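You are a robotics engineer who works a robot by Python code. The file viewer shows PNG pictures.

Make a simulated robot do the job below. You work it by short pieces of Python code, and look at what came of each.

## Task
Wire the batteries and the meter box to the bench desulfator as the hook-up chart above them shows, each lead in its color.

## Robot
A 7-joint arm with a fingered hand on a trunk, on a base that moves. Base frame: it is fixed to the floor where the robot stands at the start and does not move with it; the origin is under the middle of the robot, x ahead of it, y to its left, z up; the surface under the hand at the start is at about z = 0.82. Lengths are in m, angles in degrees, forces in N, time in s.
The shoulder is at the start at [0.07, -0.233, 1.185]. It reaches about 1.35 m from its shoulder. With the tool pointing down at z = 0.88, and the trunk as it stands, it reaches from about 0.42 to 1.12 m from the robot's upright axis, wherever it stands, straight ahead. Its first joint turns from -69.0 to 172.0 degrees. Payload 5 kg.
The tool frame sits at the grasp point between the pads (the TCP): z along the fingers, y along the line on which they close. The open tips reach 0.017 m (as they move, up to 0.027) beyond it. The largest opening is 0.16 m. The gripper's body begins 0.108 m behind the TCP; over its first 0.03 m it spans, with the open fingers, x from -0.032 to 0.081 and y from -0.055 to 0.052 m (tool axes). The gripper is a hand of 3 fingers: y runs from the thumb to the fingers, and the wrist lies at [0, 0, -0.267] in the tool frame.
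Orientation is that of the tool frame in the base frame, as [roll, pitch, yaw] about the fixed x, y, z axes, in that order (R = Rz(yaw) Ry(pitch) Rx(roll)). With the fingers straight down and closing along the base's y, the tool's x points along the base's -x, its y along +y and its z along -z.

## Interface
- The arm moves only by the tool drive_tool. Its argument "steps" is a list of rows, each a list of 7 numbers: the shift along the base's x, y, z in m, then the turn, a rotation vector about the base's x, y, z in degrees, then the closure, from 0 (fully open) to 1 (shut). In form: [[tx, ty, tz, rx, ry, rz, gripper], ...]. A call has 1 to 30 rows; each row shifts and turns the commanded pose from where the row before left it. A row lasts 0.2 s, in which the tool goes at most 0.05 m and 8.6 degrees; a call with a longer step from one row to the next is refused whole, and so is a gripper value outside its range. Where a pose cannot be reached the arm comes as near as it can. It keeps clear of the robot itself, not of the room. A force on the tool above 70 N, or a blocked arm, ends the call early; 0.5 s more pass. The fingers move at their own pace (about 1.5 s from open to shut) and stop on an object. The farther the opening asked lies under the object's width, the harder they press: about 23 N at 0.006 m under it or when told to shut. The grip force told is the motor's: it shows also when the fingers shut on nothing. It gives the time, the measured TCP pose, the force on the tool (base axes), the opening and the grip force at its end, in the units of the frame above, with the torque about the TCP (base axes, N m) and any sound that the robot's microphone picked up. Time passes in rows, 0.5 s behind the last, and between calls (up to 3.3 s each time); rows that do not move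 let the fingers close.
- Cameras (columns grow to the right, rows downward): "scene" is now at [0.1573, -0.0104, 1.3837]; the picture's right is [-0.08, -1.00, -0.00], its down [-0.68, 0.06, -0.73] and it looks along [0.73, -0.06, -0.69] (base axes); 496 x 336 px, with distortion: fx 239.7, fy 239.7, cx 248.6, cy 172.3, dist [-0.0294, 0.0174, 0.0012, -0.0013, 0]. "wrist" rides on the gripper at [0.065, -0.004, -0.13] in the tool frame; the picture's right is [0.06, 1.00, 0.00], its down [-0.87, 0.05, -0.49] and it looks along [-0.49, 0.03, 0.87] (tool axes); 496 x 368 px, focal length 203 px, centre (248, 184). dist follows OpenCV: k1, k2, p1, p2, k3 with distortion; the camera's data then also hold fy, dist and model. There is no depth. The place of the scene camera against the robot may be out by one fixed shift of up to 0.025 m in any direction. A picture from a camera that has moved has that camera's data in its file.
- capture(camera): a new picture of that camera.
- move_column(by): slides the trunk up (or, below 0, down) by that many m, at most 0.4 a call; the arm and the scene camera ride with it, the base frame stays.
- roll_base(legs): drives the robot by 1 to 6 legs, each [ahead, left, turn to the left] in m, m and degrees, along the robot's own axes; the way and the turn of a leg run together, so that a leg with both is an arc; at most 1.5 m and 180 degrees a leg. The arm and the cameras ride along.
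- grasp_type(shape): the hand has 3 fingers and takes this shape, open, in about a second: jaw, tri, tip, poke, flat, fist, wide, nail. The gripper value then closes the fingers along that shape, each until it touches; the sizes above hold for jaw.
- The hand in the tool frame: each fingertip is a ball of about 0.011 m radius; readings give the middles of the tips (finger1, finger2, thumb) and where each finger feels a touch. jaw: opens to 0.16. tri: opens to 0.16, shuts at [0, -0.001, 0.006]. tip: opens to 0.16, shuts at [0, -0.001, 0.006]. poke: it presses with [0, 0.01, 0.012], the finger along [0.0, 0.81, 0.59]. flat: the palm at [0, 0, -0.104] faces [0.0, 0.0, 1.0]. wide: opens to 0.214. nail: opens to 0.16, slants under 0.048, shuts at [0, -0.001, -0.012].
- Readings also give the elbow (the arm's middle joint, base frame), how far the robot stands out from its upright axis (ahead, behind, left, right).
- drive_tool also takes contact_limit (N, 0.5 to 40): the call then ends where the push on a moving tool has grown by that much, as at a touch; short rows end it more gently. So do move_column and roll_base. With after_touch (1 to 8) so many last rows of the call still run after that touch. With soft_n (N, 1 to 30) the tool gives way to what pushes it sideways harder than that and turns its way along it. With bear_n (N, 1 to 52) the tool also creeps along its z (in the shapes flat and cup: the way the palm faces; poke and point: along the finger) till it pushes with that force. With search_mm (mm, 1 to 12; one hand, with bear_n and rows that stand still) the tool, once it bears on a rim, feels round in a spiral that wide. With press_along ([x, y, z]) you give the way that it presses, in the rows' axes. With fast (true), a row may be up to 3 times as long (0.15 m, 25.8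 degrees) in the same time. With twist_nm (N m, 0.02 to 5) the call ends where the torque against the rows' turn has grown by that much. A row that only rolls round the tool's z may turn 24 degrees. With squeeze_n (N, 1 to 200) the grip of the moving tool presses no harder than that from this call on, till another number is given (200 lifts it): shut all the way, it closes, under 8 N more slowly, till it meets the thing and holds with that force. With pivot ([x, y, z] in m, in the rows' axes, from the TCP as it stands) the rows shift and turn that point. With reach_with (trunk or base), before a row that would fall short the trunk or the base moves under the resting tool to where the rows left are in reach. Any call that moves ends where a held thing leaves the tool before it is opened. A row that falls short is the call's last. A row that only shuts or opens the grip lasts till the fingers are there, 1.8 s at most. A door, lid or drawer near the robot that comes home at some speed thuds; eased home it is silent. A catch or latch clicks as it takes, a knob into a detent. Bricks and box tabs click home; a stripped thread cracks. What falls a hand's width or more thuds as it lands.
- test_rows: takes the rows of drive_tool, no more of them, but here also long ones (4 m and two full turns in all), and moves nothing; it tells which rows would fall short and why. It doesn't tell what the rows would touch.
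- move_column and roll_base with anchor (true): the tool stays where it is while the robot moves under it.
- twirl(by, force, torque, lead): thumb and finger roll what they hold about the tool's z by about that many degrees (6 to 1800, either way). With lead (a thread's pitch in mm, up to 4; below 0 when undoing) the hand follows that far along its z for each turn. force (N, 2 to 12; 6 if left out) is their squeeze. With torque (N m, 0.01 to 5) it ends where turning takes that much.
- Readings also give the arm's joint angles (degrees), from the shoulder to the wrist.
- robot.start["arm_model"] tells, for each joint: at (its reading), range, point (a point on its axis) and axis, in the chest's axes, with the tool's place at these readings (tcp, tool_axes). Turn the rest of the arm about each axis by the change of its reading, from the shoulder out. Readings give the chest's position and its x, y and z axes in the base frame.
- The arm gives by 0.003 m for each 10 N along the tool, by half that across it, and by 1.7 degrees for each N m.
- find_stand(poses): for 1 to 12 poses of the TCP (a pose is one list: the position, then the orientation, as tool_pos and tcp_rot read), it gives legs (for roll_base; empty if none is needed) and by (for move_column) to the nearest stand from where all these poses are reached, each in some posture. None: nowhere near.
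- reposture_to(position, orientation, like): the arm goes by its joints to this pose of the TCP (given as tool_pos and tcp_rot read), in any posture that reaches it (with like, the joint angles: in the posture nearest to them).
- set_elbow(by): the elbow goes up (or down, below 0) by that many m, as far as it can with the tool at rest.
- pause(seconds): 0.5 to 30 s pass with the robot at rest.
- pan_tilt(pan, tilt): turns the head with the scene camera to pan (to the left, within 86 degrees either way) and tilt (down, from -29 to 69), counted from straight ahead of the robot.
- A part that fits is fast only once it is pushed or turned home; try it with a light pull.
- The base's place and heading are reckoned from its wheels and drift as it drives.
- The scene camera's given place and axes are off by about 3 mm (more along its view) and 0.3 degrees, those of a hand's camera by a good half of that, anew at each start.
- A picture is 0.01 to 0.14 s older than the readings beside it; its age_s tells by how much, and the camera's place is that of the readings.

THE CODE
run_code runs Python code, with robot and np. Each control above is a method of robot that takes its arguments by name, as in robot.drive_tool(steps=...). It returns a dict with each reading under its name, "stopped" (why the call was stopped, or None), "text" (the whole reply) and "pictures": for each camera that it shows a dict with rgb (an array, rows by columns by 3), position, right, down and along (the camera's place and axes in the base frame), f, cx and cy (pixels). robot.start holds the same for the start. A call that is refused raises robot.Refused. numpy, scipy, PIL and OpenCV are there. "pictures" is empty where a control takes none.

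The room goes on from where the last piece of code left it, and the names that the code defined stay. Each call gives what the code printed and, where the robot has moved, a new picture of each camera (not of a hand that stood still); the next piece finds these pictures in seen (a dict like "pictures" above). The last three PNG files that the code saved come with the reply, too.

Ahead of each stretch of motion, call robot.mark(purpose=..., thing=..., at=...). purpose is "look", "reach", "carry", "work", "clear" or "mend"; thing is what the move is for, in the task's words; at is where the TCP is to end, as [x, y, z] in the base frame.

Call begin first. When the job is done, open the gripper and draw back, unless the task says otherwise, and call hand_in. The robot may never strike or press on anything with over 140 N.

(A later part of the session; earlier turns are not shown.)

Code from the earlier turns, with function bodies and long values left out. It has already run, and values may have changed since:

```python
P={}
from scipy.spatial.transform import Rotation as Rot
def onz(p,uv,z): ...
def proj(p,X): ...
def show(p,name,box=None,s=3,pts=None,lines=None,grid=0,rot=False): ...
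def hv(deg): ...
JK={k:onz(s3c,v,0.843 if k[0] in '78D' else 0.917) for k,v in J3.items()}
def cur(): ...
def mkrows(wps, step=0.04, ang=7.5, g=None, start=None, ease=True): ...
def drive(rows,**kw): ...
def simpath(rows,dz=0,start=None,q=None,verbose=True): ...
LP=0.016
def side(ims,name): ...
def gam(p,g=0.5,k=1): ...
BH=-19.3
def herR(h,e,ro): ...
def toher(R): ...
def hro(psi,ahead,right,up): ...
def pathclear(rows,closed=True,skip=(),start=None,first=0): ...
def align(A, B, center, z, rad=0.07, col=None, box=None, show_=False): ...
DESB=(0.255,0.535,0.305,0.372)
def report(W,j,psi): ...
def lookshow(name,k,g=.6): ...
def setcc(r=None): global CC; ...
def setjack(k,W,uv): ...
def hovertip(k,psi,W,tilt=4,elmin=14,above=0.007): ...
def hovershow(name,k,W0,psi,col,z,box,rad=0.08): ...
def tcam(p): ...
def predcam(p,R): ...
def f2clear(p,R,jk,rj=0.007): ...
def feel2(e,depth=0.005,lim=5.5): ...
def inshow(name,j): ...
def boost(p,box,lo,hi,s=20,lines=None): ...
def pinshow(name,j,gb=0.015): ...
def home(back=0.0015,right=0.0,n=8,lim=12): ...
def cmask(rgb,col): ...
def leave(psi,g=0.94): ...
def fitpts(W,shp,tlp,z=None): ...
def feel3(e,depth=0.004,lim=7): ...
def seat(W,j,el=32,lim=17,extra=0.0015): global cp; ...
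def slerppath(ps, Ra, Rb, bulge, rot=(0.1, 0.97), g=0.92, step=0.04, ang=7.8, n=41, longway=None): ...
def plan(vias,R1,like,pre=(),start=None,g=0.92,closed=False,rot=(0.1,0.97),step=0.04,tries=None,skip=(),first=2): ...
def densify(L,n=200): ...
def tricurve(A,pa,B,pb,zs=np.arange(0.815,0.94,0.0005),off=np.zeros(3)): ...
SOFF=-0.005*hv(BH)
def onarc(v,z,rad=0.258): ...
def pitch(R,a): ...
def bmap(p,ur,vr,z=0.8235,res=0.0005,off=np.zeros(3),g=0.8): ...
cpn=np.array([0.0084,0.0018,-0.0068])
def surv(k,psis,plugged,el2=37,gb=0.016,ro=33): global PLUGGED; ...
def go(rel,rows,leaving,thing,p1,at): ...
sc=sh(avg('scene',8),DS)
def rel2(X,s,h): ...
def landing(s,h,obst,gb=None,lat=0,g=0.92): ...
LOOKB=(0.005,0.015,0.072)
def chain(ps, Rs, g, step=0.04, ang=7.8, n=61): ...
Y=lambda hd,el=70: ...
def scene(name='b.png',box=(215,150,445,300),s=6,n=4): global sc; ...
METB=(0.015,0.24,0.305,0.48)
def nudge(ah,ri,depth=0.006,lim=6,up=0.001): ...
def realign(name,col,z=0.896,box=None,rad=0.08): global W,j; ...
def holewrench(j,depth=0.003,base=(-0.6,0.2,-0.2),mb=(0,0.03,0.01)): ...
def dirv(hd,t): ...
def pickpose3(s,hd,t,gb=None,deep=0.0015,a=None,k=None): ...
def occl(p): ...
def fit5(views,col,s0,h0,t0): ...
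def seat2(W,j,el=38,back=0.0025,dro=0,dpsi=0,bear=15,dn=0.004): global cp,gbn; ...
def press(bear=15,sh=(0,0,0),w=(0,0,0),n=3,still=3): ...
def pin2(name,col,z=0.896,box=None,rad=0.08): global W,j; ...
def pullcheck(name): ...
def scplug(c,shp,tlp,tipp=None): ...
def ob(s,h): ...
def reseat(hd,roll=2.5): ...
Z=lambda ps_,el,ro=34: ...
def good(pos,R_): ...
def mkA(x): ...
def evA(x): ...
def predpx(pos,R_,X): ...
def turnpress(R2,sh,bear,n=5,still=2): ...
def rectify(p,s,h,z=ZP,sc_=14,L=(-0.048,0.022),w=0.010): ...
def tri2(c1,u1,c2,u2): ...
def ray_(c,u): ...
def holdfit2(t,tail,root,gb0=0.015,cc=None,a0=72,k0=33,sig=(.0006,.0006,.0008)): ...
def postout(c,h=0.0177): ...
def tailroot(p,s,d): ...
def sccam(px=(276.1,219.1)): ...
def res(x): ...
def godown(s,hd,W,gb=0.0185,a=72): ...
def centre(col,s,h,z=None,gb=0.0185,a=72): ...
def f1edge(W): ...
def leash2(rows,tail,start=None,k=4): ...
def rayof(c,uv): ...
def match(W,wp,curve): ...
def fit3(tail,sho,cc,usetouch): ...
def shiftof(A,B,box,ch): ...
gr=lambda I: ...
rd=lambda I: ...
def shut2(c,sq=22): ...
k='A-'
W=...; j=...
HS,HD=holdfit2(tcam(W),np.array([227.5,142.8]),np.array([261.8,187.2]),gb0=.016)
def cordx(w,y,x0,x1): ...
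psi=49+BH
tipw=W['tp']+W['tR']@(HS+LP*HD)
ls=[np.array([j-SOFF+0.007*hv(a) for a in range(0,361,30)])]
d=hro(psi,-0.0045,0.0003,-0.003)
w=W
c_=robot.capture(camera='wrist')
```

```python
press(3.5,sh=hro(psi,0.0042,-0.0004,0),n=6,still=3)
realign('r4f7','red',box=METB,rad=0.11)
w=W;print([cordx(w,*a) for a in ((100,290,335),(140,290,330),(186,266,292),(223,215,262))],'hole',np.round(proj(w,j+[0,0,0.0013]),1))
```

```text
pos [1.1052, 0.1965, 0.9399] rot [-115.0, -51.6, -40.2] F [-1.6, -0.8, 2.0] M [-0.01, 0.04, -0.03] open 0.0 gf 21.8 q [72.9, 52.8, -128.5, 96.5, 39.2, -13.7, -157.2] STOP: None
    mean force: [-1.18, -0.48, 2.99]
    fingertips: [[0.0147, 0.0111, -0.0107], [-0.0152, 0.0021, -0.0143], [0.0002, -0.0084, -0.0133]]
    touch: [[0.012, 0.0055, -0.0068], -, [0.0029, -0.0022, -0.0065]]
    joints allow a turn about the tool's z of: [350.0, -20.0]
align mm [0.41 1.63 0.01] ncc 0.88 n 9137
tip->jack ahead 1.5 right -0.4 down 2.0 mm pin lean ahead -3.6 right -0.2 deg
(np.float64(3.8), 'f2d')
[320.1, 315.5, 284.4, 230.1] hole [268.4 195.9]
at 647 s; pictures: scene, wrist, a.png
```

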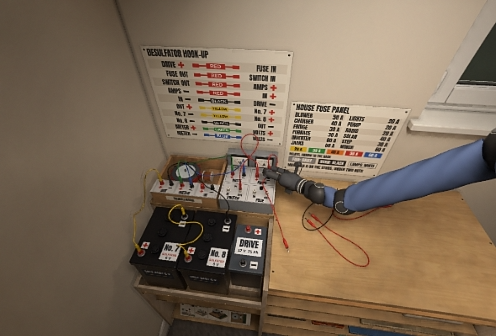

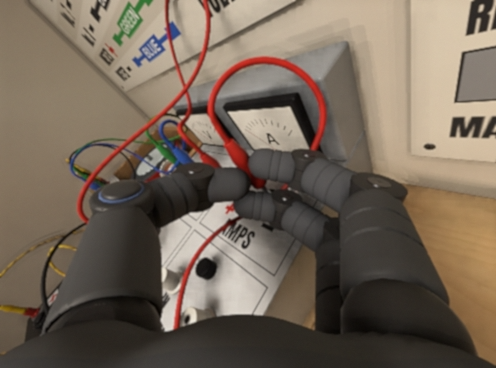

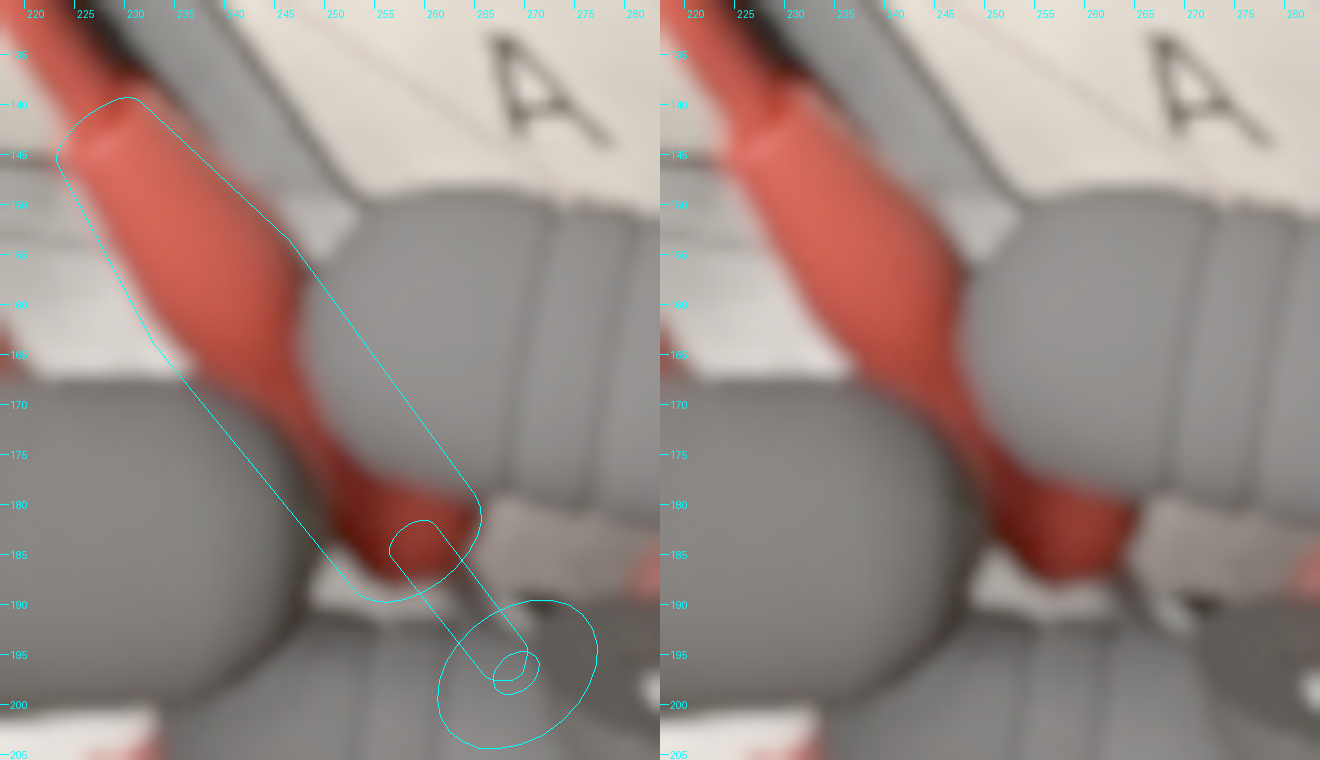

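```python
press(8,n=1,still=3)
realign('r4f8','red',box=METB,rad=0.11);holewrench(j,base=(-0.6,-0.2,0.2),mb=(0,0.02,-0.03))
w=W;print([cordx(w,*a) for a in ((100,290,335),(140,290,330),(186,266,292),(223,215,262))],'hole',np.round(proj(w,j+[0,0,0.0013]),1))
```

```text
pos [1.1057, 0.1968, 0.9395] rot [-115.0, -51.6, -40.2] F [-2.9, -0.3, 9.7] M [-0.15, 0.15, -0.01] open 0.0 gf 22.0 q [72.7, 52.7, -128.4, 96.3, 39.2, -13.7, -157.2] STOP: None
    mean force: [-1.61, -0.92, 6.7]
    fingertips: [[0.0147, 0.0111, -0.0107], [-0.0152, 0.0021, -0.0143], [0.0002, -0.0084, -0.0133]]
    touch: [[0.0108, 0.0047, -0.007], -, [0.0019, -0.0022, -0.0068]]
    joints allow a turn about the tool's z of: [350.0, -20.0]
align mm [0.34 1.62 0.01] ncc 0.88 n 9130
tip->jack ahead 0.9 right -0.4 down 1.6 mm pin lean ahead -3.6 right -0.1 deg
(np.float64(3.1), 'f2d')
F [-2.3 -0.1  9.5] M at hole [-0.065  0.052  0.04 ]
[319.4, 315.0, 284.4, 230.0] hole [268.3 196.2]
at 648 s; pictures: scene, wrist, a.png
```

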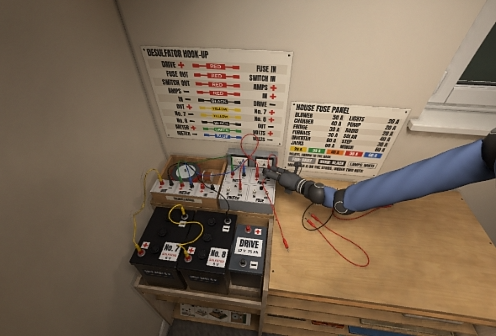

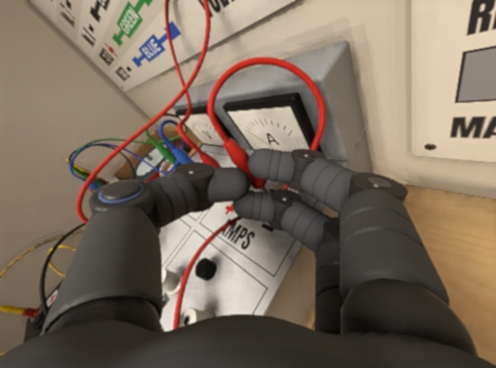

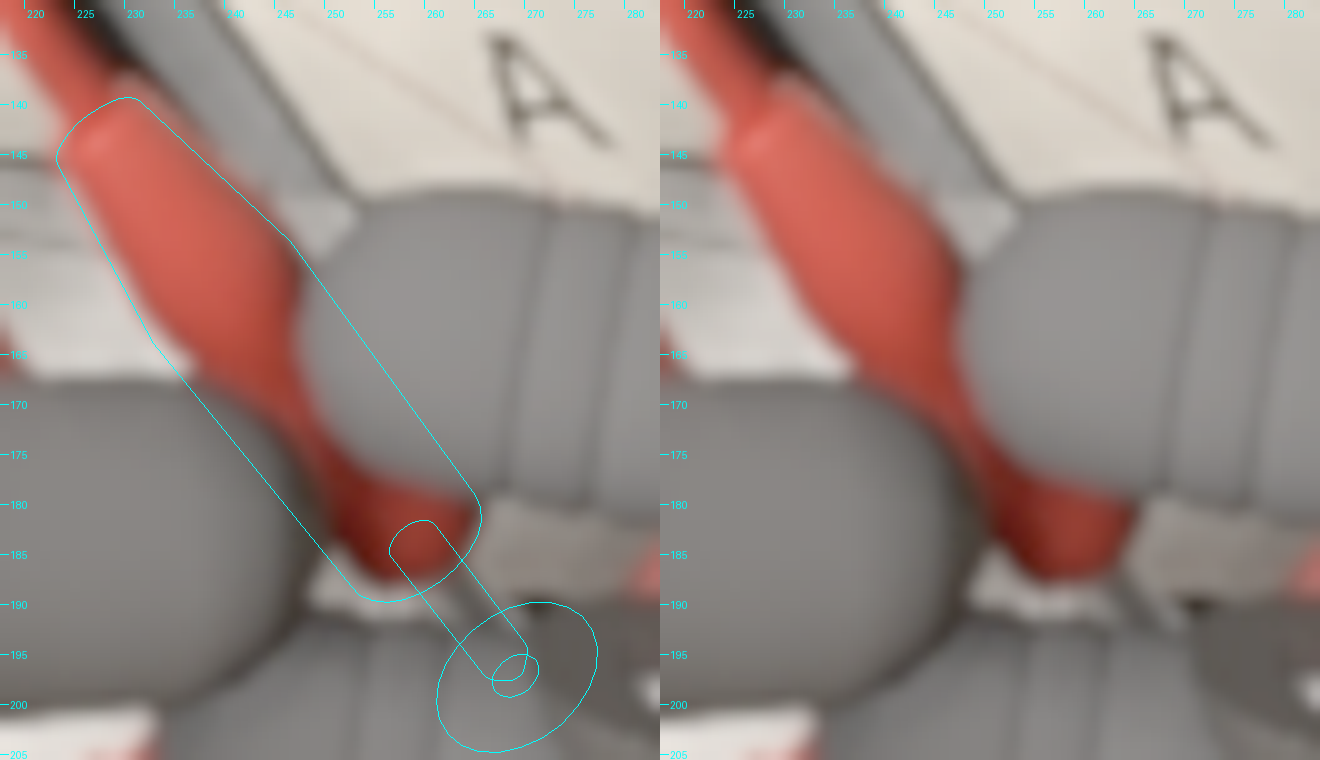

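```python
press(7,sh=hro(psi,-0.004,0,0),n=6,still=2)
realign('r4f9','red',box=METB,rad=0.11);holewrench(j,base=(-0.6,-0.2,0.2),mb=(0,0.02,-0.03))
w=W;print([cordx(w,*a) for a in ((100,290,335),(140,290,330),(186,266,292),(223,215,262))],'hole',np.round(proj(w,j+[0,0,0.0013]),1))
```

```text
pos [1.1053, 0.1939, 0.9385] rot [-114.7, -51.8, -40.3] F [-0.4, -0.2, 5.4] M [-0.04, -0.03, 0.04] open 0.0 gf 22.3 q [72.6, 53.0, -128.4, 96.5, 39.5, -13.5, -157.5] STOP: None
    mean force: [1.07, 0.73, 5.48]
    fingertips: [[0.0147, 0.0111, -0.0107], [-0.0152, 0.0021, -0.0143], [0.0002, -0.0084, -0.0133]]
    touch: [[0.011, 0.0052, -0.0066], -, [0.0028, -0.002, -0.0075]]
    joints allow a turn about the tool's z of: [350.0, -20.0]
align mm [1.01 0.59 0.  ] ncc 0.88 n 9044
tip->jack ahead 3.4 right -0.3 down 1.7 mm pin lean ahead -3.5 right -0.1 deg
(np.float64(5.1), 'f2d')
F [0.2 0.  5.2] M at hole [-0.005 -0.045  0.069]
[321.0, 315.7, 283.8, 227.3] hole [267.8 194. ]
at 650 s; pictures: scene, wrist, a.png
```

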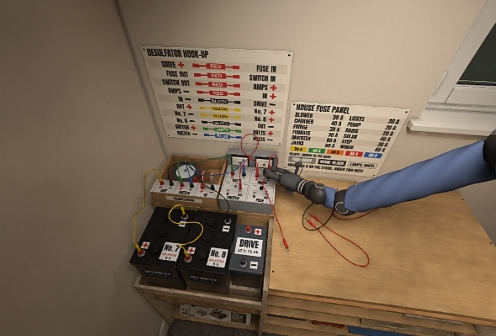

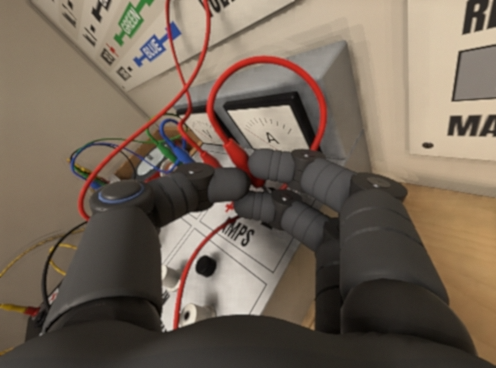

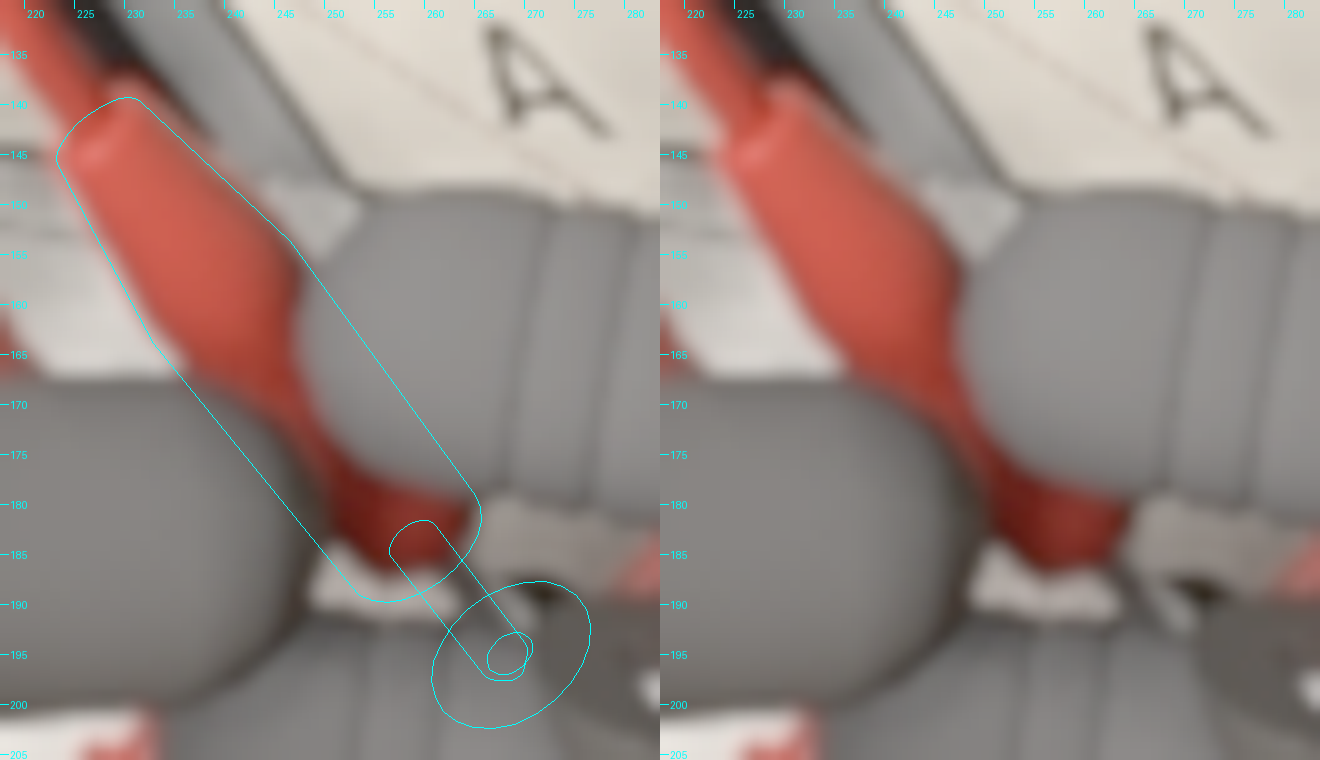

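```python
for n,ta,ro_ in (('r4f8',(226.6,141.2),(261.3,186.8)),('r4f9',(226.8,141.5),(260.8,185.8))):
    s_,d_=holdfit2(tcam(P[n]),np.array(ta),np.array(ro_),gb0=.015,cc=np.array([0.0074,0.0012,-0.0068]))
HS,HD=s_,d_;report(W,j,psi);print(proj(tcam(W),HS+LP*HD),proj(tcam(W),HS+0.0177*HD),proj(W,j))
ims=[show(gam(P[n],.6),None,(220,134,280,198),6,grid=5) for n in ('r1f2','r1bf1','r4f8','r4f9')]
side(ims,'a.png')
```

```text
hold [ 0.008   0.0019 -0.0064 80.9071 35.7388  0.0143] res [ 1.   1.2  0.6 -0.2 -0.2  0.2 -0.4  0.3] tip [-0.0163  0.0194 -0.0016]
hold [ 0.008   0.0019 -0.0063 76.8403 34.8178  0.0138] res [ 1.   1.2  0.6 -0.3 -0.2  0.2 -0.4  0.3] tip [-0.0158  0.0185  0.0005]
tip->jack ahead 2.3 right -0.0 down 2.9 mm pin lean ahead -1.8 right -0.7 deg
[267.5209 194.9057] [268.4844 196.165 ] [268.5355 194.9065]
at 650 s; pictures: a.png
```

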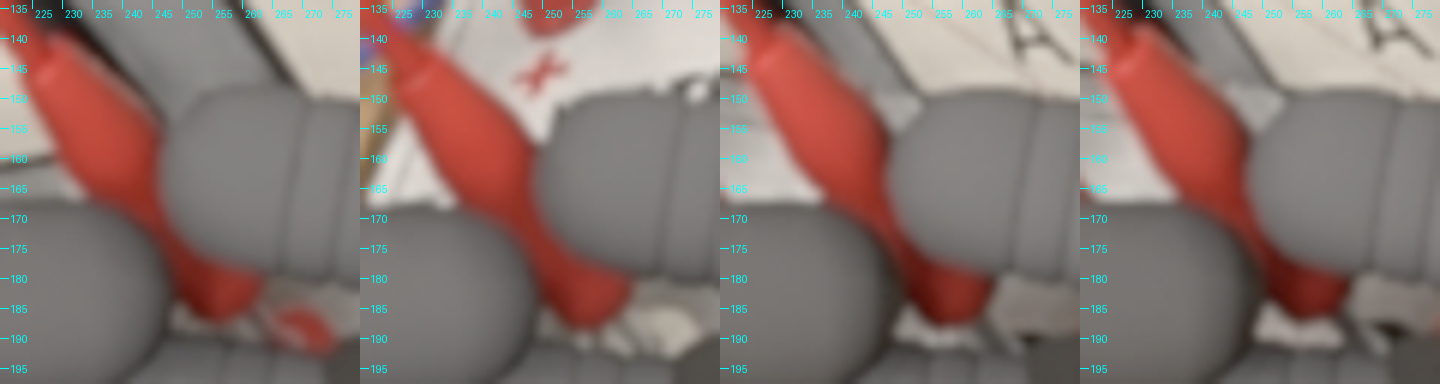

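```python
def pitchup(deg,bear=7,sh=(0,0,0),n=6,still=2,dro=0):
    p,R=cur();h_=toher(R);R2=herR(h_[0],h_[1]+deg,h_[2]+dro);w=np.degrees(Rot.from_matrix(R2@R.T).as_rotvec())
    rows=[[*map(float,np.array(sh)/n),*map(float,w/n),1.0]]*n+[[0,0,0,0,0,0,1.0]]*still
    r=drive(rows,bear_n=bear,press_along=[0,0,-1],pivot=list(map(float,R@np.array([0.008,0.0018,-0.0064]))));return 'snap' in r['text']
pitchup(10,7,sh=hro(psi,0.0005,0,0))
realign('r4f10','red',box=METB,rad=0.11);holewrench(j,base=(-0.6,-0.2,0.2),mb=(0,0.02,-0.03))
w=W;print([cordx(w,*a) for a in ((100,290,335),(140,290,330),(186,266,300),(223,215,262))],'hole',np.round(proj(w,j+[0,0,0.0013]),1))
```

```text
pos [1.1041, 0.1945, 0.9381] rot [-128.2, -47.6, -30.0] F [1.6, 1.5, 7.1] M [-0.03, -0.03, 0.06] open 0.0 gf 21.7 q [78.5, 54.2, -129.1, 100.0, 25.3, -17.0, -152.8] STOP: None
    mean force: [2.4, 1.14, 6.99]
    fingertips: [[0.0147, 0.0111, -0.0107], [-0.0152, 0.0021, -0.0143], [0.0002, -0.0084, -0.0133]]
    touch: [[0.0114, 0.0058, -0.0065], -, [0.0032, -0.0027, -0.0086]]
    joints allow a turn about the tool's z of: [350.0, -20.0]
align mm [0.25 0.69 0.01] ncc 0.84 n 8374
tip->jack ahead 6.8 right -0.9 down 2.6 mm pin lean ahead -11.3 right -0.8 deg
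(np.float64(8.5), 'f2d')
F [2.2 1.7 6.9] M at hole [-0.026  0.012  0.073]
[321.7, 316.2, 282.5, 221.8] hole [264.9 189.4]
at 651 s; pictures: scene, wrist, a.png
```

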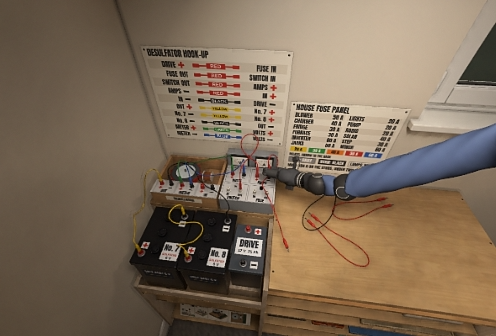

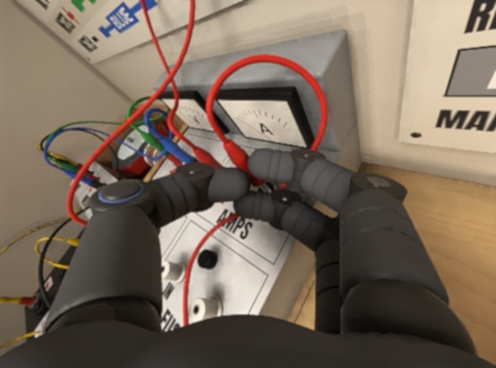

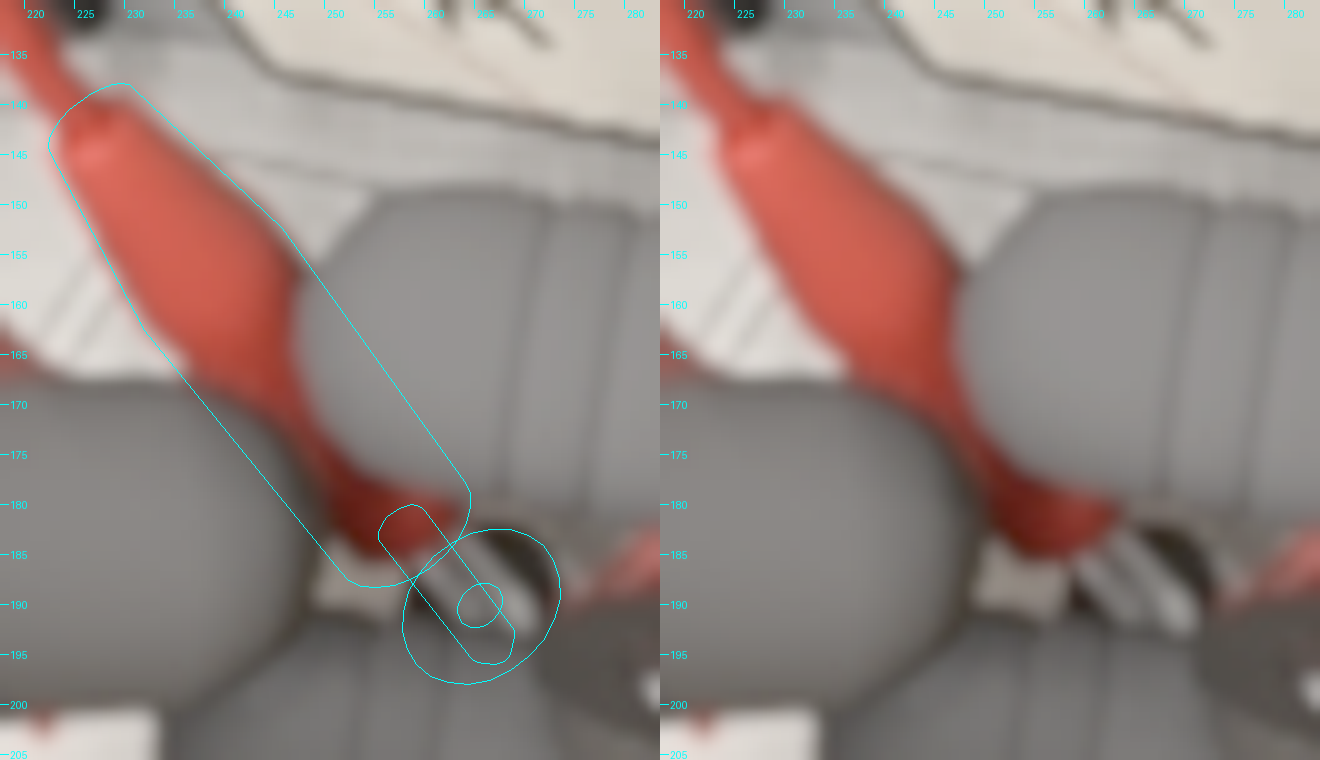

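```python
HS,HD=holdfit2(tcam(W),np.array([226.4,141.8]),np.array([259.8,184.8]),gb0=.014,cc=np.array([0.0074,0.0012,-0.0068]));report(W,j,psi)
pitchup(-6,4,sh=hro(psi,0.0042,-0.0004,0),n=8,still=2)
realign('r4f11','red',box=METB,rad=0.11);holewrench(j,base=(-0.6,-0.2,0.2),mb=(0,0.02,-0.03))
w=W;print([cordx(w,*a) for a in ((100,290,335),(140,290,330),(186,266,300),(223,215,262))],'hole',np.round(proj(w,j+[0,0,0.0013]),1))
```

```text
hold [ 0.0079  0.0018 -0.0064 73.104  33.9665  0.0129] res [ 0.9  1.   0.5 -0.3 -0.2  0.1 -0.3  0.3] tip [-0.015   0.0173  0.002 ]
tip->jack ahead 4.9 right -0.3 down 3.2 mm pin lean ahead -7.7 right -1.6 deg
pos [1.1068, 0.1965, 0.937] rot [-120.6, -50.4, -35.7] F [-1.2, 0.0, 4.7] M [-0.06, 0.06, -0.03] open 0.0 gf 4.1 q [74.7, 53.5, -128.1, 97.8, 33.5, -15.0, -156.0] STOP: None
    mean force: [-0.96, -0.66, 4.3]
    fingertips: [[0.0152, 0.0107, -0.0099], [-0.015, 0.0036, -0.0137], [0.0002, -0.0084, -0.0133]]
    touch: [[0.0113, 0.0051, -0.0056], -, [0.0035, -0.0023, -0.0081]]
    joints allow a turn about the tool's z of: [350.0, -20.0]
align mm [0.61 0.62 0.02] ncc 0.86 n 9198
tip->jack ahead -0.8 right 0.5 down 2.7 mm pin lean ahead -1.9 right -1.4 deg
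(np.float64(3.9), 'f2d')
F [-0.6  0.2  4.5] M at hole [-0.023  0.015  0.006]
[320.5, 315.7, 283.4, 226.9] hole [267.4 194.3]
at 654 s; pictures: scene, wrist, a.png
```

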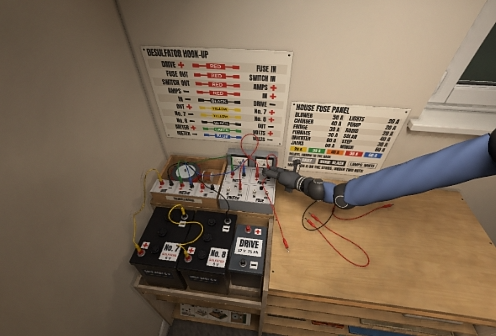

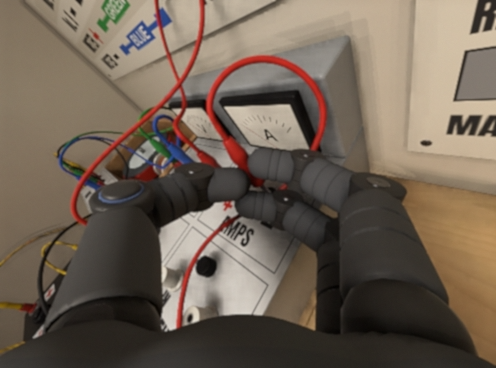

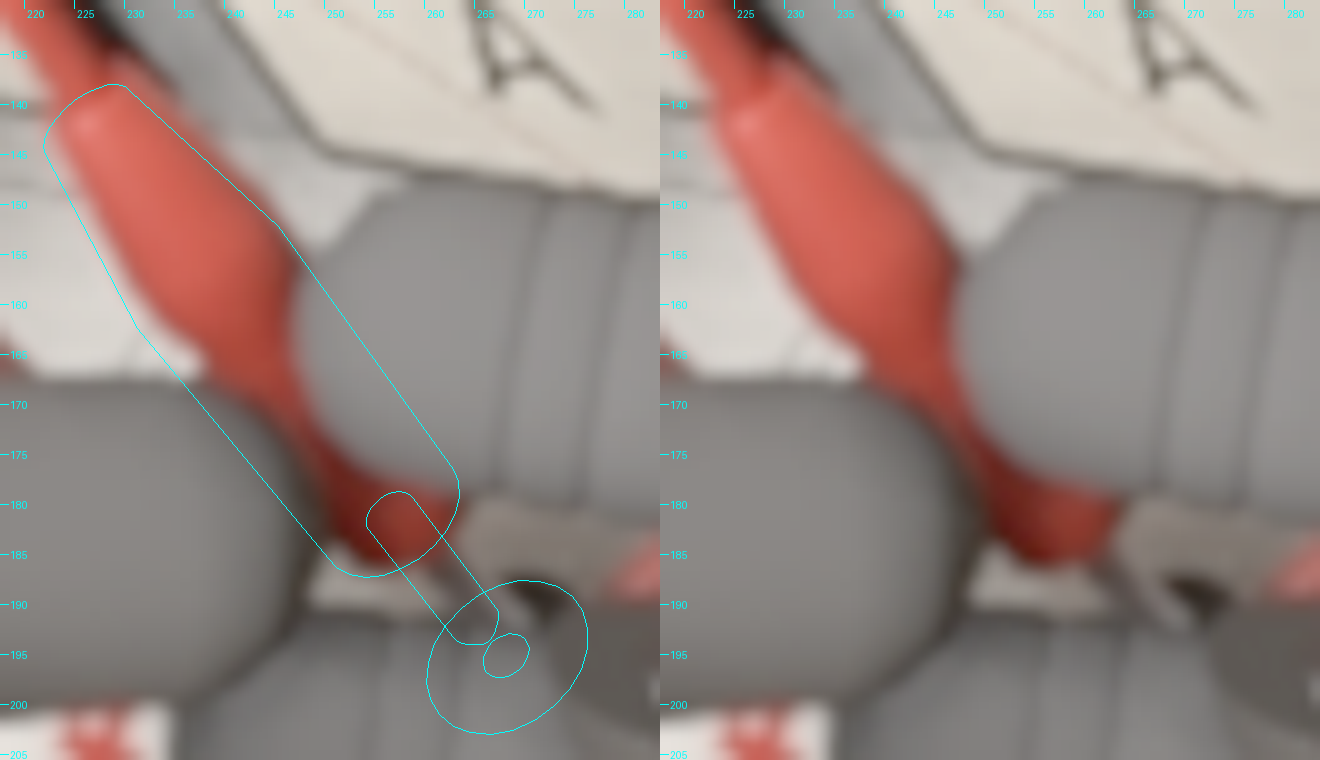

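```python
psi=36+BH
Rl=herR(psi,21,34);pj=JK[k]+[0,0,0.03]-Rl@cpn;pl=pj+hro(psi,*LOOKB)
p,R=cur();rows=mkrows([(p+[0,0,0.012],R),(pl,Rl)],step=0.018,ang=5)
print(pathclear(rows,True,(k,)),simpath(rows,verbose=False))
robot.mark(purpose="mend", thing="red cord caught on the finger beside the pin at AMPS−", at=list(map(float,pl)))
r=drive(rows)
W=lookshow('r4look',k);print('f1edge',f1edge(W))
```

```text
(0, ('meters', (0.0107, 'f1m'))) (array([  71.6413,   58.0501, -114.3561,  106.495 ,   23.5525,  -31.7713, -157.112 ]), (np.float64(6.429474480278989e-16), np.float64(13.783821213096502)))
pos [1.1142, 0.1829, 1.0068] rot [-124.8, -50.7, -44.9] F [0.3, 0.0, 0.0] M [0.03, 0.0, 0.0] open 0.0 gf 5.3 q [79.4, 56.1, -125.1, 107.4, 27.5, -33.4, -154.4] STOP: None
    fingertips: [[0.0152, 0.0107, -0.0099], [-0.015, 0.0036, -0.0133], [0.0004, -0.0088, -0.0123]]
    touch: [[0.0112, 0.0055, -0.0056], -, [0.003, -0.002, -0.0087]]
    joints allow a turn about the tool's z of: [360.0, -20.0]
jack predicted [282.7254 235.2865]
f1edge 247.65775447899642
at 656 s; pictures: scene, wrist, a.png
```

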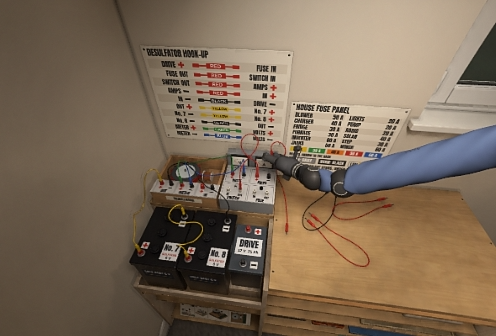

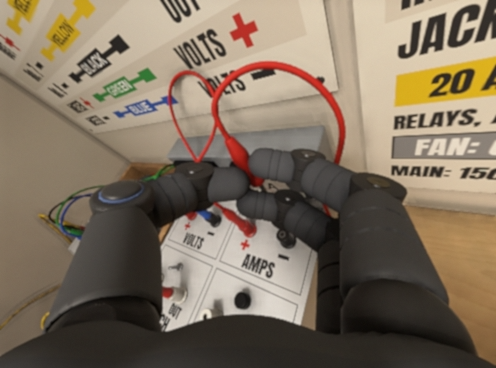

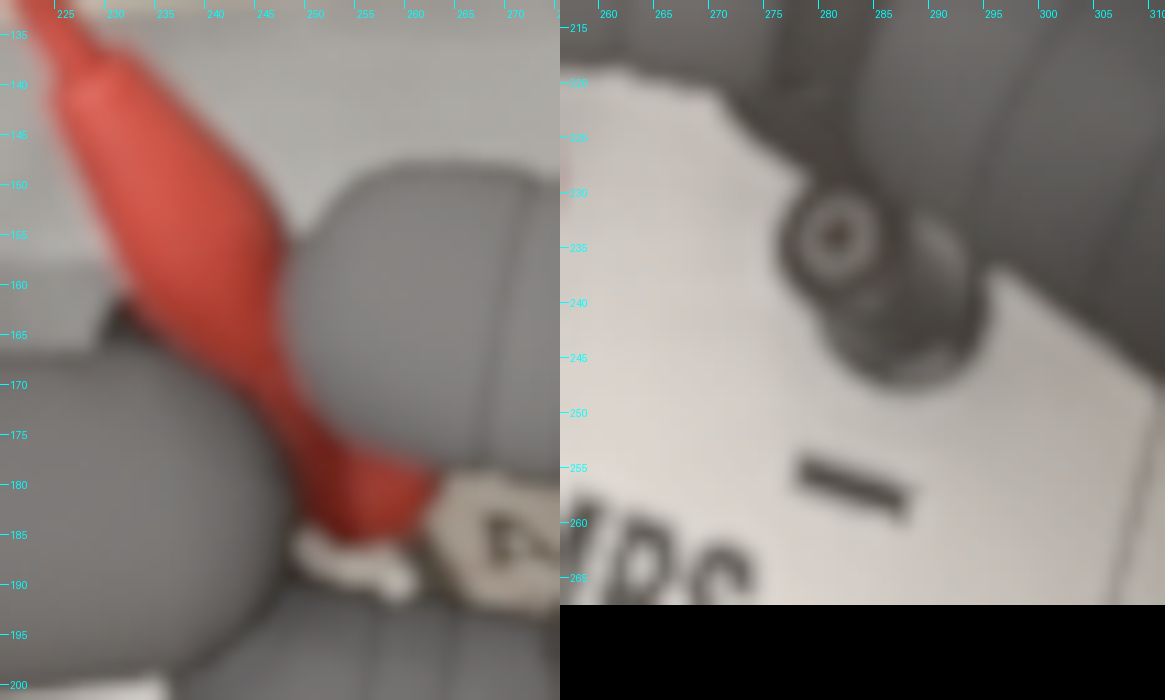

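```python
print(setcc());HS,HD=holdfit2(tcam(W),np.array([227.6,138.8]),np.array([260.0,184.8]),gb0=.013)
setjack(k,W,(281.7,234.0));W0=W
psi=31+BH
rows,ph,Ri=hovertip(k,psi,W,tilt=2,elmin=15,above=0.011)
q2,w=simpath(rows,verbose=False);print(np.round(q2),w)
if w[0]<1e-3:
    robot.mark(purpose="carry", thing="red lead's plug to AMPS−", at=list(map(float,ph)))
    r=drive(rows,contact_limit=5)
    W,j,e=hovershow('r4hovB',k,W0,psi,'red',0.896,METB,0.08)
```

```text
[ 0.0076  0.0013 -0.0068]
hold [ 0.0083  0.0023 -0.0062 76.9566 32.8844  0.0126] res [ 1.3  1.7  0.7 -0.1 -0.3  0.2 -0.5  0.4] tip [-0.0151  0.0175  0.0002]
A- moved mm [1.5 1.1 0. ]
el 15 [('boxes', (-0.0018, 'f2m')), ('A+plug', (0.017, 'thm')), ('meters', (0.0202, 'f1m')), ('A+', (0.0268, 'f2n'))]
[  67.   50. -122.  101.   45.  -36. -164.] (np.float64(5.269976497104458e-16), np.float64(7.647517289360962))
pos [1.1081, 0.1943, 0.9455] rot [-116.4, -53.9, -56.5] F [0.3, -0.3, -0.3] M [-0.01, -0.02, 0.0] open 0.0 gf 5.7 q [69.8, 49.9, -125.8, 101.5, 46.5, -37.0, -163.3] STOP: None
    fingertips: [[0.0152, 0.0107, -0.0099], [-0.015, 0.0036, -0.0133], [0.0004, -0.0088, -0.0123]]
    touch: [[0.0109, 0.0049, -0.0048], -, [0.0044, -0.0024, -0.0075]]
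    joints allow a turn about the tool's z of: [360.0, -10.0]
align mm [0.12 0.56 0.01] ncc 0.88 n 9199
tip->jack ahead 1.7 right -1.8 down 10.6 mm pin lean ahead -2.0 right -0.3 deg
at 658 s; pictures: scene, wrist, a.png
```

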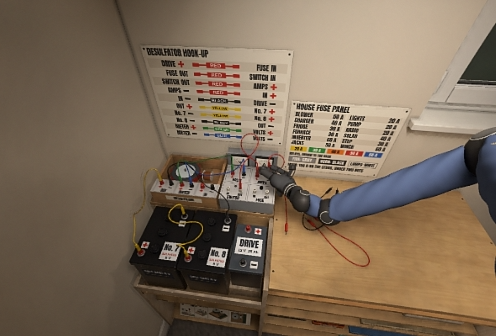

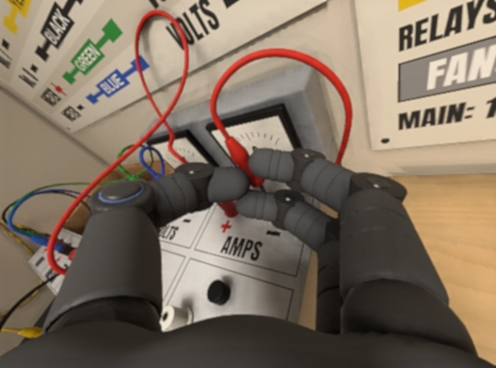

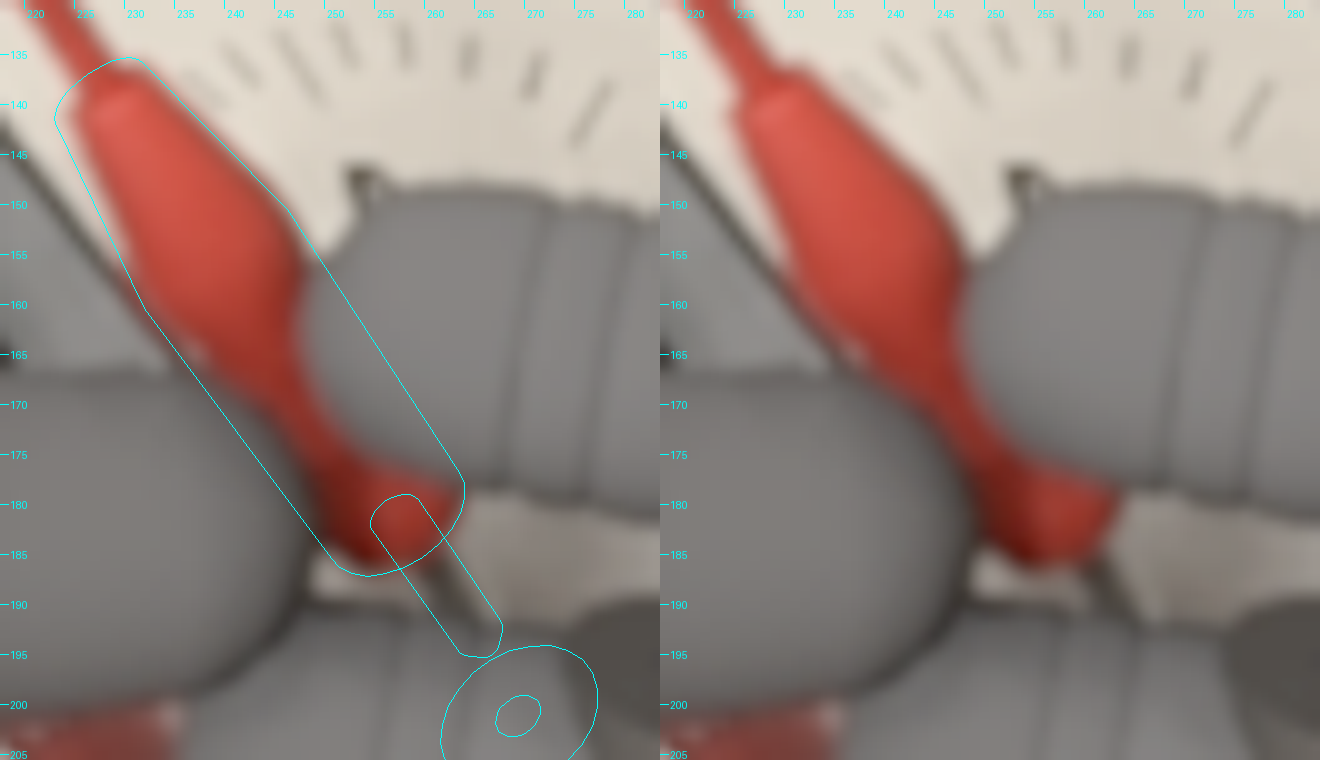

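```python
e=hro(psi,0.0015,-0.0021,-0.0106)
robot.mark(purpose="work", thing="press the red plug into AMPS−", at=list(map(float,cur()[0]+e-[0,0,0.012])))
r=feel3(e,0.003,4)
realign('r4g1','red',box=METB,rad=0.08)
holewrench(j,base=(0.2,-0.3,-0.2),mb=(0,-0.02,0.0))
```

```text
pos [1.1104, 0.196, 0.9433] rot [-116.5, -54.0, -56.3] F [-1.5, -0.9, 0.4] M [0.01, 0.04, 0.0] open 0.0 gf 5.4 q [69.5, 49.5, -125.5, 101.1, 46.3, -37.1, -163.2] STOP: stopped in row 4: the force on the tool changed by as much as was asked; the commanded pose now lies on the row's line, as far along as the tool got
    fingertips: [[0.0152, 0.0107, -0.0099], [-0.015, 0.0036, -0.0133], [0.0004, -0.0088, -0.0123]]
    touch: [[0.0109, 0.0047, -0.0058], [-0.0143, 0.0112, -0.0115], [0.0044, -0.0022, -0.0066]]
    joints allow a turn about the tool's z of: [360.0, -20.0]
    stopped in row 4: the force on the tool changed by as much as was asked; the commanded pose now lies on the row's line, as far along as the tool got
align mm [0.19 0.37 0.01] ncc 0.88 n 9114
tip->jack ahead -0.4 right 0.4 down 7.7 mm pin lean ahead -2.2 right -0.2 deg
(np.float64(5.9), 'f2d')
F [-1.7 -0.6  0.6] M at hole [0.034 0.002 0.011]
at 660 s; pictures: scene, wrist, a.png
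```

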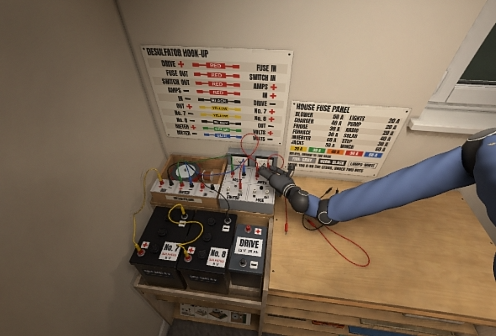

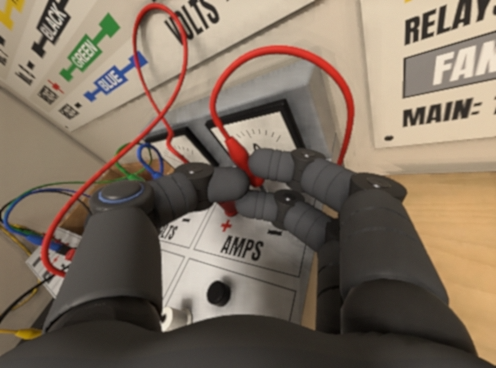

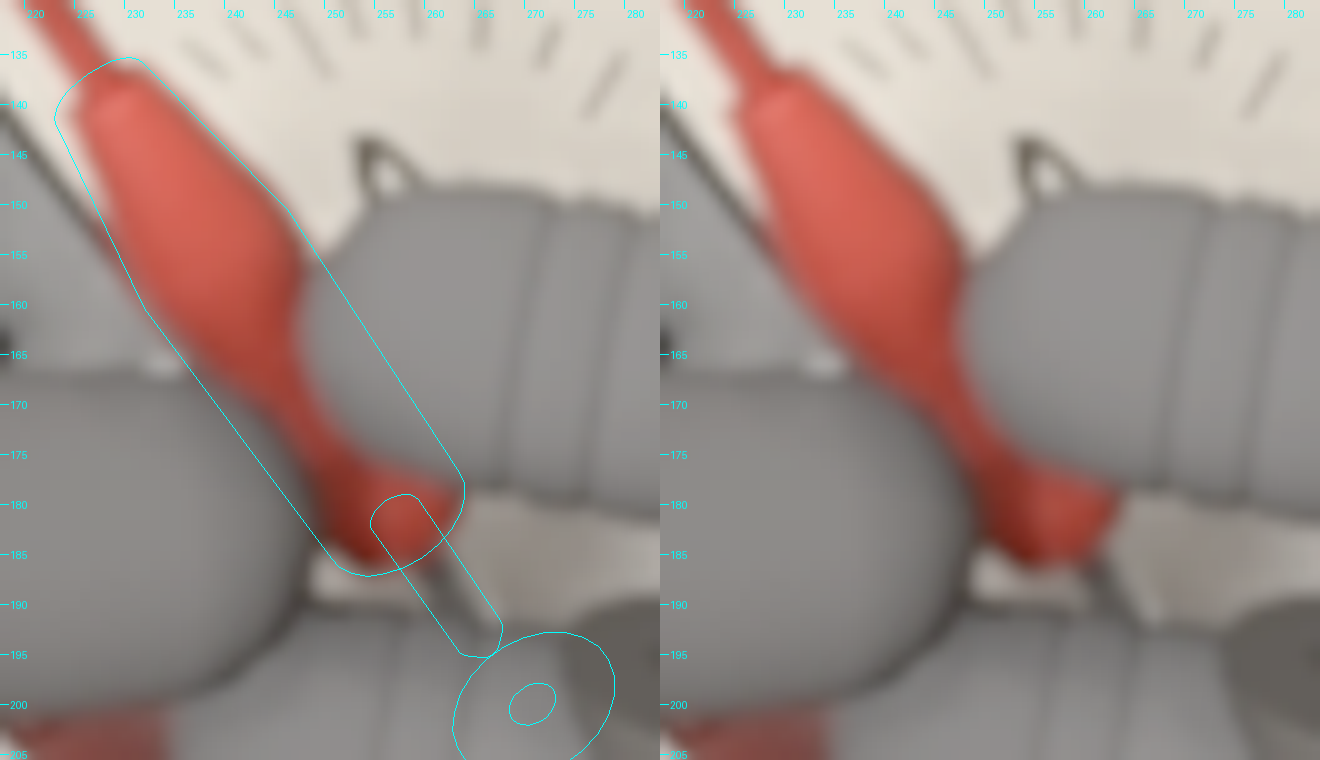

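```python
cases=[('b2f1','MET-','b2look','blue',DESB,'f2 touch, 4N back'),('b2f2','MET-','b2look','blue',DESB,'f2 touch 7N'),
('r1f1','A+','r1look','red',METB,'f2 touch'),('r1f2','A+','r1look','red',METB,'free'),('r1f3','A+','r1look','red',METB,'free'),
('r1bf1','SWO','r1blook','red',METB,'f2p only'),
('r4f1','A-','r4look','red',METB,'stop'),('r4f3','A-','r4look','red',METB,'stop'),('r4f4','A-','r4look','red',METB,'stop'),('r4f6','A-','r4look','red',METB,'4N'),('r4f8','A-','r4look','red',METB,'9N'),('r4f9','A-','r4look','red',METB,'5N'),('r4f11','A-','r4look','red',METB,'4N'),('r4g1','A-','r4look','red',METB,'f2 touch')]
px0={'b2look':(281.0,239.3),'r1look':(253.9,128.2),'r1blook':(279.8,240.2),'r4look':(281.7,234.0)}
import io,contextlib
for n,kk_,ref,col,box,cm in cases:
    w=P[n];X=onz(P[ref],px0[ref],0.9137)
    with contextlib.redirect_stdout(io.StringIO()):dx=align(P[ref],w,X,0.896,0.11,col,box)
    jt=w['tR'].T@(X+dx-w['tp']);h_=toher(w['tR']);f2=w['tp']+w['tR']@np.array([-0.0152,0.003,-0.0143])-(X+dx)
    print('%-6s %-4s'%(n,kk_),'jack in tool',np.round(jt*1e3,1),'el %.0f ro %.0f'%(h_[1],h_[2]),'f2 centre ah %.1f ri %.1f up %.1f'%(f2@hv(h_[0])*1e3,f2@hv(h_[0]-90)*1e3,f2[2]*1e3),f2clear(w['tp'],w['tR'],X+dx),cm)
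```

```text
b2f1   MET- jack in tool [-16.1  17.8   2.1] el 17 ro 33 f2 centre ah -13.2 ri -12.0 up 13.1 (np.float64(2.8), 'f2d') f2 touch, 4N back
b2f2   MET- jack in tool [-15.1  17.5   1.8] el 17 ro 33 f2 centre ah -13.2 ri -12.3 up 12.1 (np.float64(2.3), 'f2d') f2 touch 7N
r1f1   A+   jack in tool [-19.7  21.7   1. ] el 19 ro 37 f2 centre ah -9.7 ri -12.3 up 18.9 (np.float64(4.9), 'f2d') f2 touch
r1f2   A+   jack in tool [-16.   18.    4.1] el 19 ro 37 f2 centre ah -14.4 ri -11.6 up 15.0 (np.float64(4.9), 'f2d') free
r1f3   A+   jack in tool [-14.1  17.1   3.4] el 18 ro 37 f2 centre ah -14.4 ri -11.9 up 12.8 (np.float64(3.5), 'f2d') free
r1bf1  SWO  jack in tool [-13.8  18.    0.4] el 17 ro 35 f2 centre ah -11.8 ri -13.1 up 11.5 (np.float64(1.1), 'f2d') f2p only
r4f1   A-   jack in tool [-22.1  20.2   0.2] el 15 ro 33 f2 centre ah -10.1 ri -10.6 up 18.5 (np.float64(4.5), 'f2d') stop
r4f3   A-   jack in tool [-19.   20.3   2.7] el 15 ro 33 f2 centre ah -13.1 ri -12.3 up 16.7 (np.float64(5.0), 'f2d') stop
r4f4   A-   jack in tool [-18.5  20.7   2.9] el 15 ro 33 f2 centre ah -13.4 ri -12.9 up 16.6 (np.float64(5.2), 'f2d') stop
r4f6   A-   jack in tool [-19.   19.3   7. ] el 15 ro 36 f2 centre ah -17.3 ri -11.0 up 17.6 (np.float64(8.4), 'f2d') 4N
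r4f8   A-   jack in tool [-17.9  19.6   2.3] el 15 ro 36 f2 centre ah -12.9 ri -11.9 up 15.8 (np.float64(4.2), 'f2d') 9N
r4f9   A-   jack in tool [-17.5  19.3   4.8] el 15 ro 36 f2 centre ah -15.5 ri -11.9 up 15.9 (np.float64(6.2), 'f2d') 5N
r4f11  A-   jack in tool [-16.9  18.7   3.4] el 19 ro 35 f2 centre ah -13.4 ri -11.9 up 15.6 (np.float64(4.9), 'f2d') 4N
r4g1   A-   jack in tool [-21.3  21.9   1.8] el 15 ro 33 f2 centre ah -11.5 ri -12.5 up 19.0 (np.float64(5.9), 'f2d') f2 touch
at 660 s; pictures: none, as the robot has not moved
```

```python
A=P['r4hovB']['rgb'].astype('f4');B=P['r4g1']['rgb'].astype('f4')
print('tail',shiftof(A,B,(220,132,240,152),rd),'shoulder',shiftof(A,B,(250,178,266,190),rd),'f2 knuckle',shiftof(A,B,(274,190,300,222),gr),'f2 tip',shiftof(A,B,(238,193,272,216),gr),'f1',shiftof(A,B,(262,152,300,176),gr),'thumb',shiftof(A,B,(195,172,240,196),gr))
show(gam(W,.5),'a.png',(180,120,400,340),5,grid=20)
scene('b.png',(240,130,330,250),9,10)
```

```text
tail (np.float64(0.998), np.float64(0.0), np.float64(0.0)) shoulder (np.float64(1.0), np.float64(0.0), np.float64(0.0)) f2 knuckle (np.float64(0.998), np.float64(0.0), np.float64(0.0)) f2 tip (np.float64(0.998), np.float64(0.0), np.float64(0.0)) f1 (np.float64(1.0), np.float64(0.0), np.float64(0.0)) thumb (np.float64(1.0), np.float64(0.0), np.float64(-0.25))
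noise 0.706259695541792
at 660 s; pictures: a.png, b.png
```

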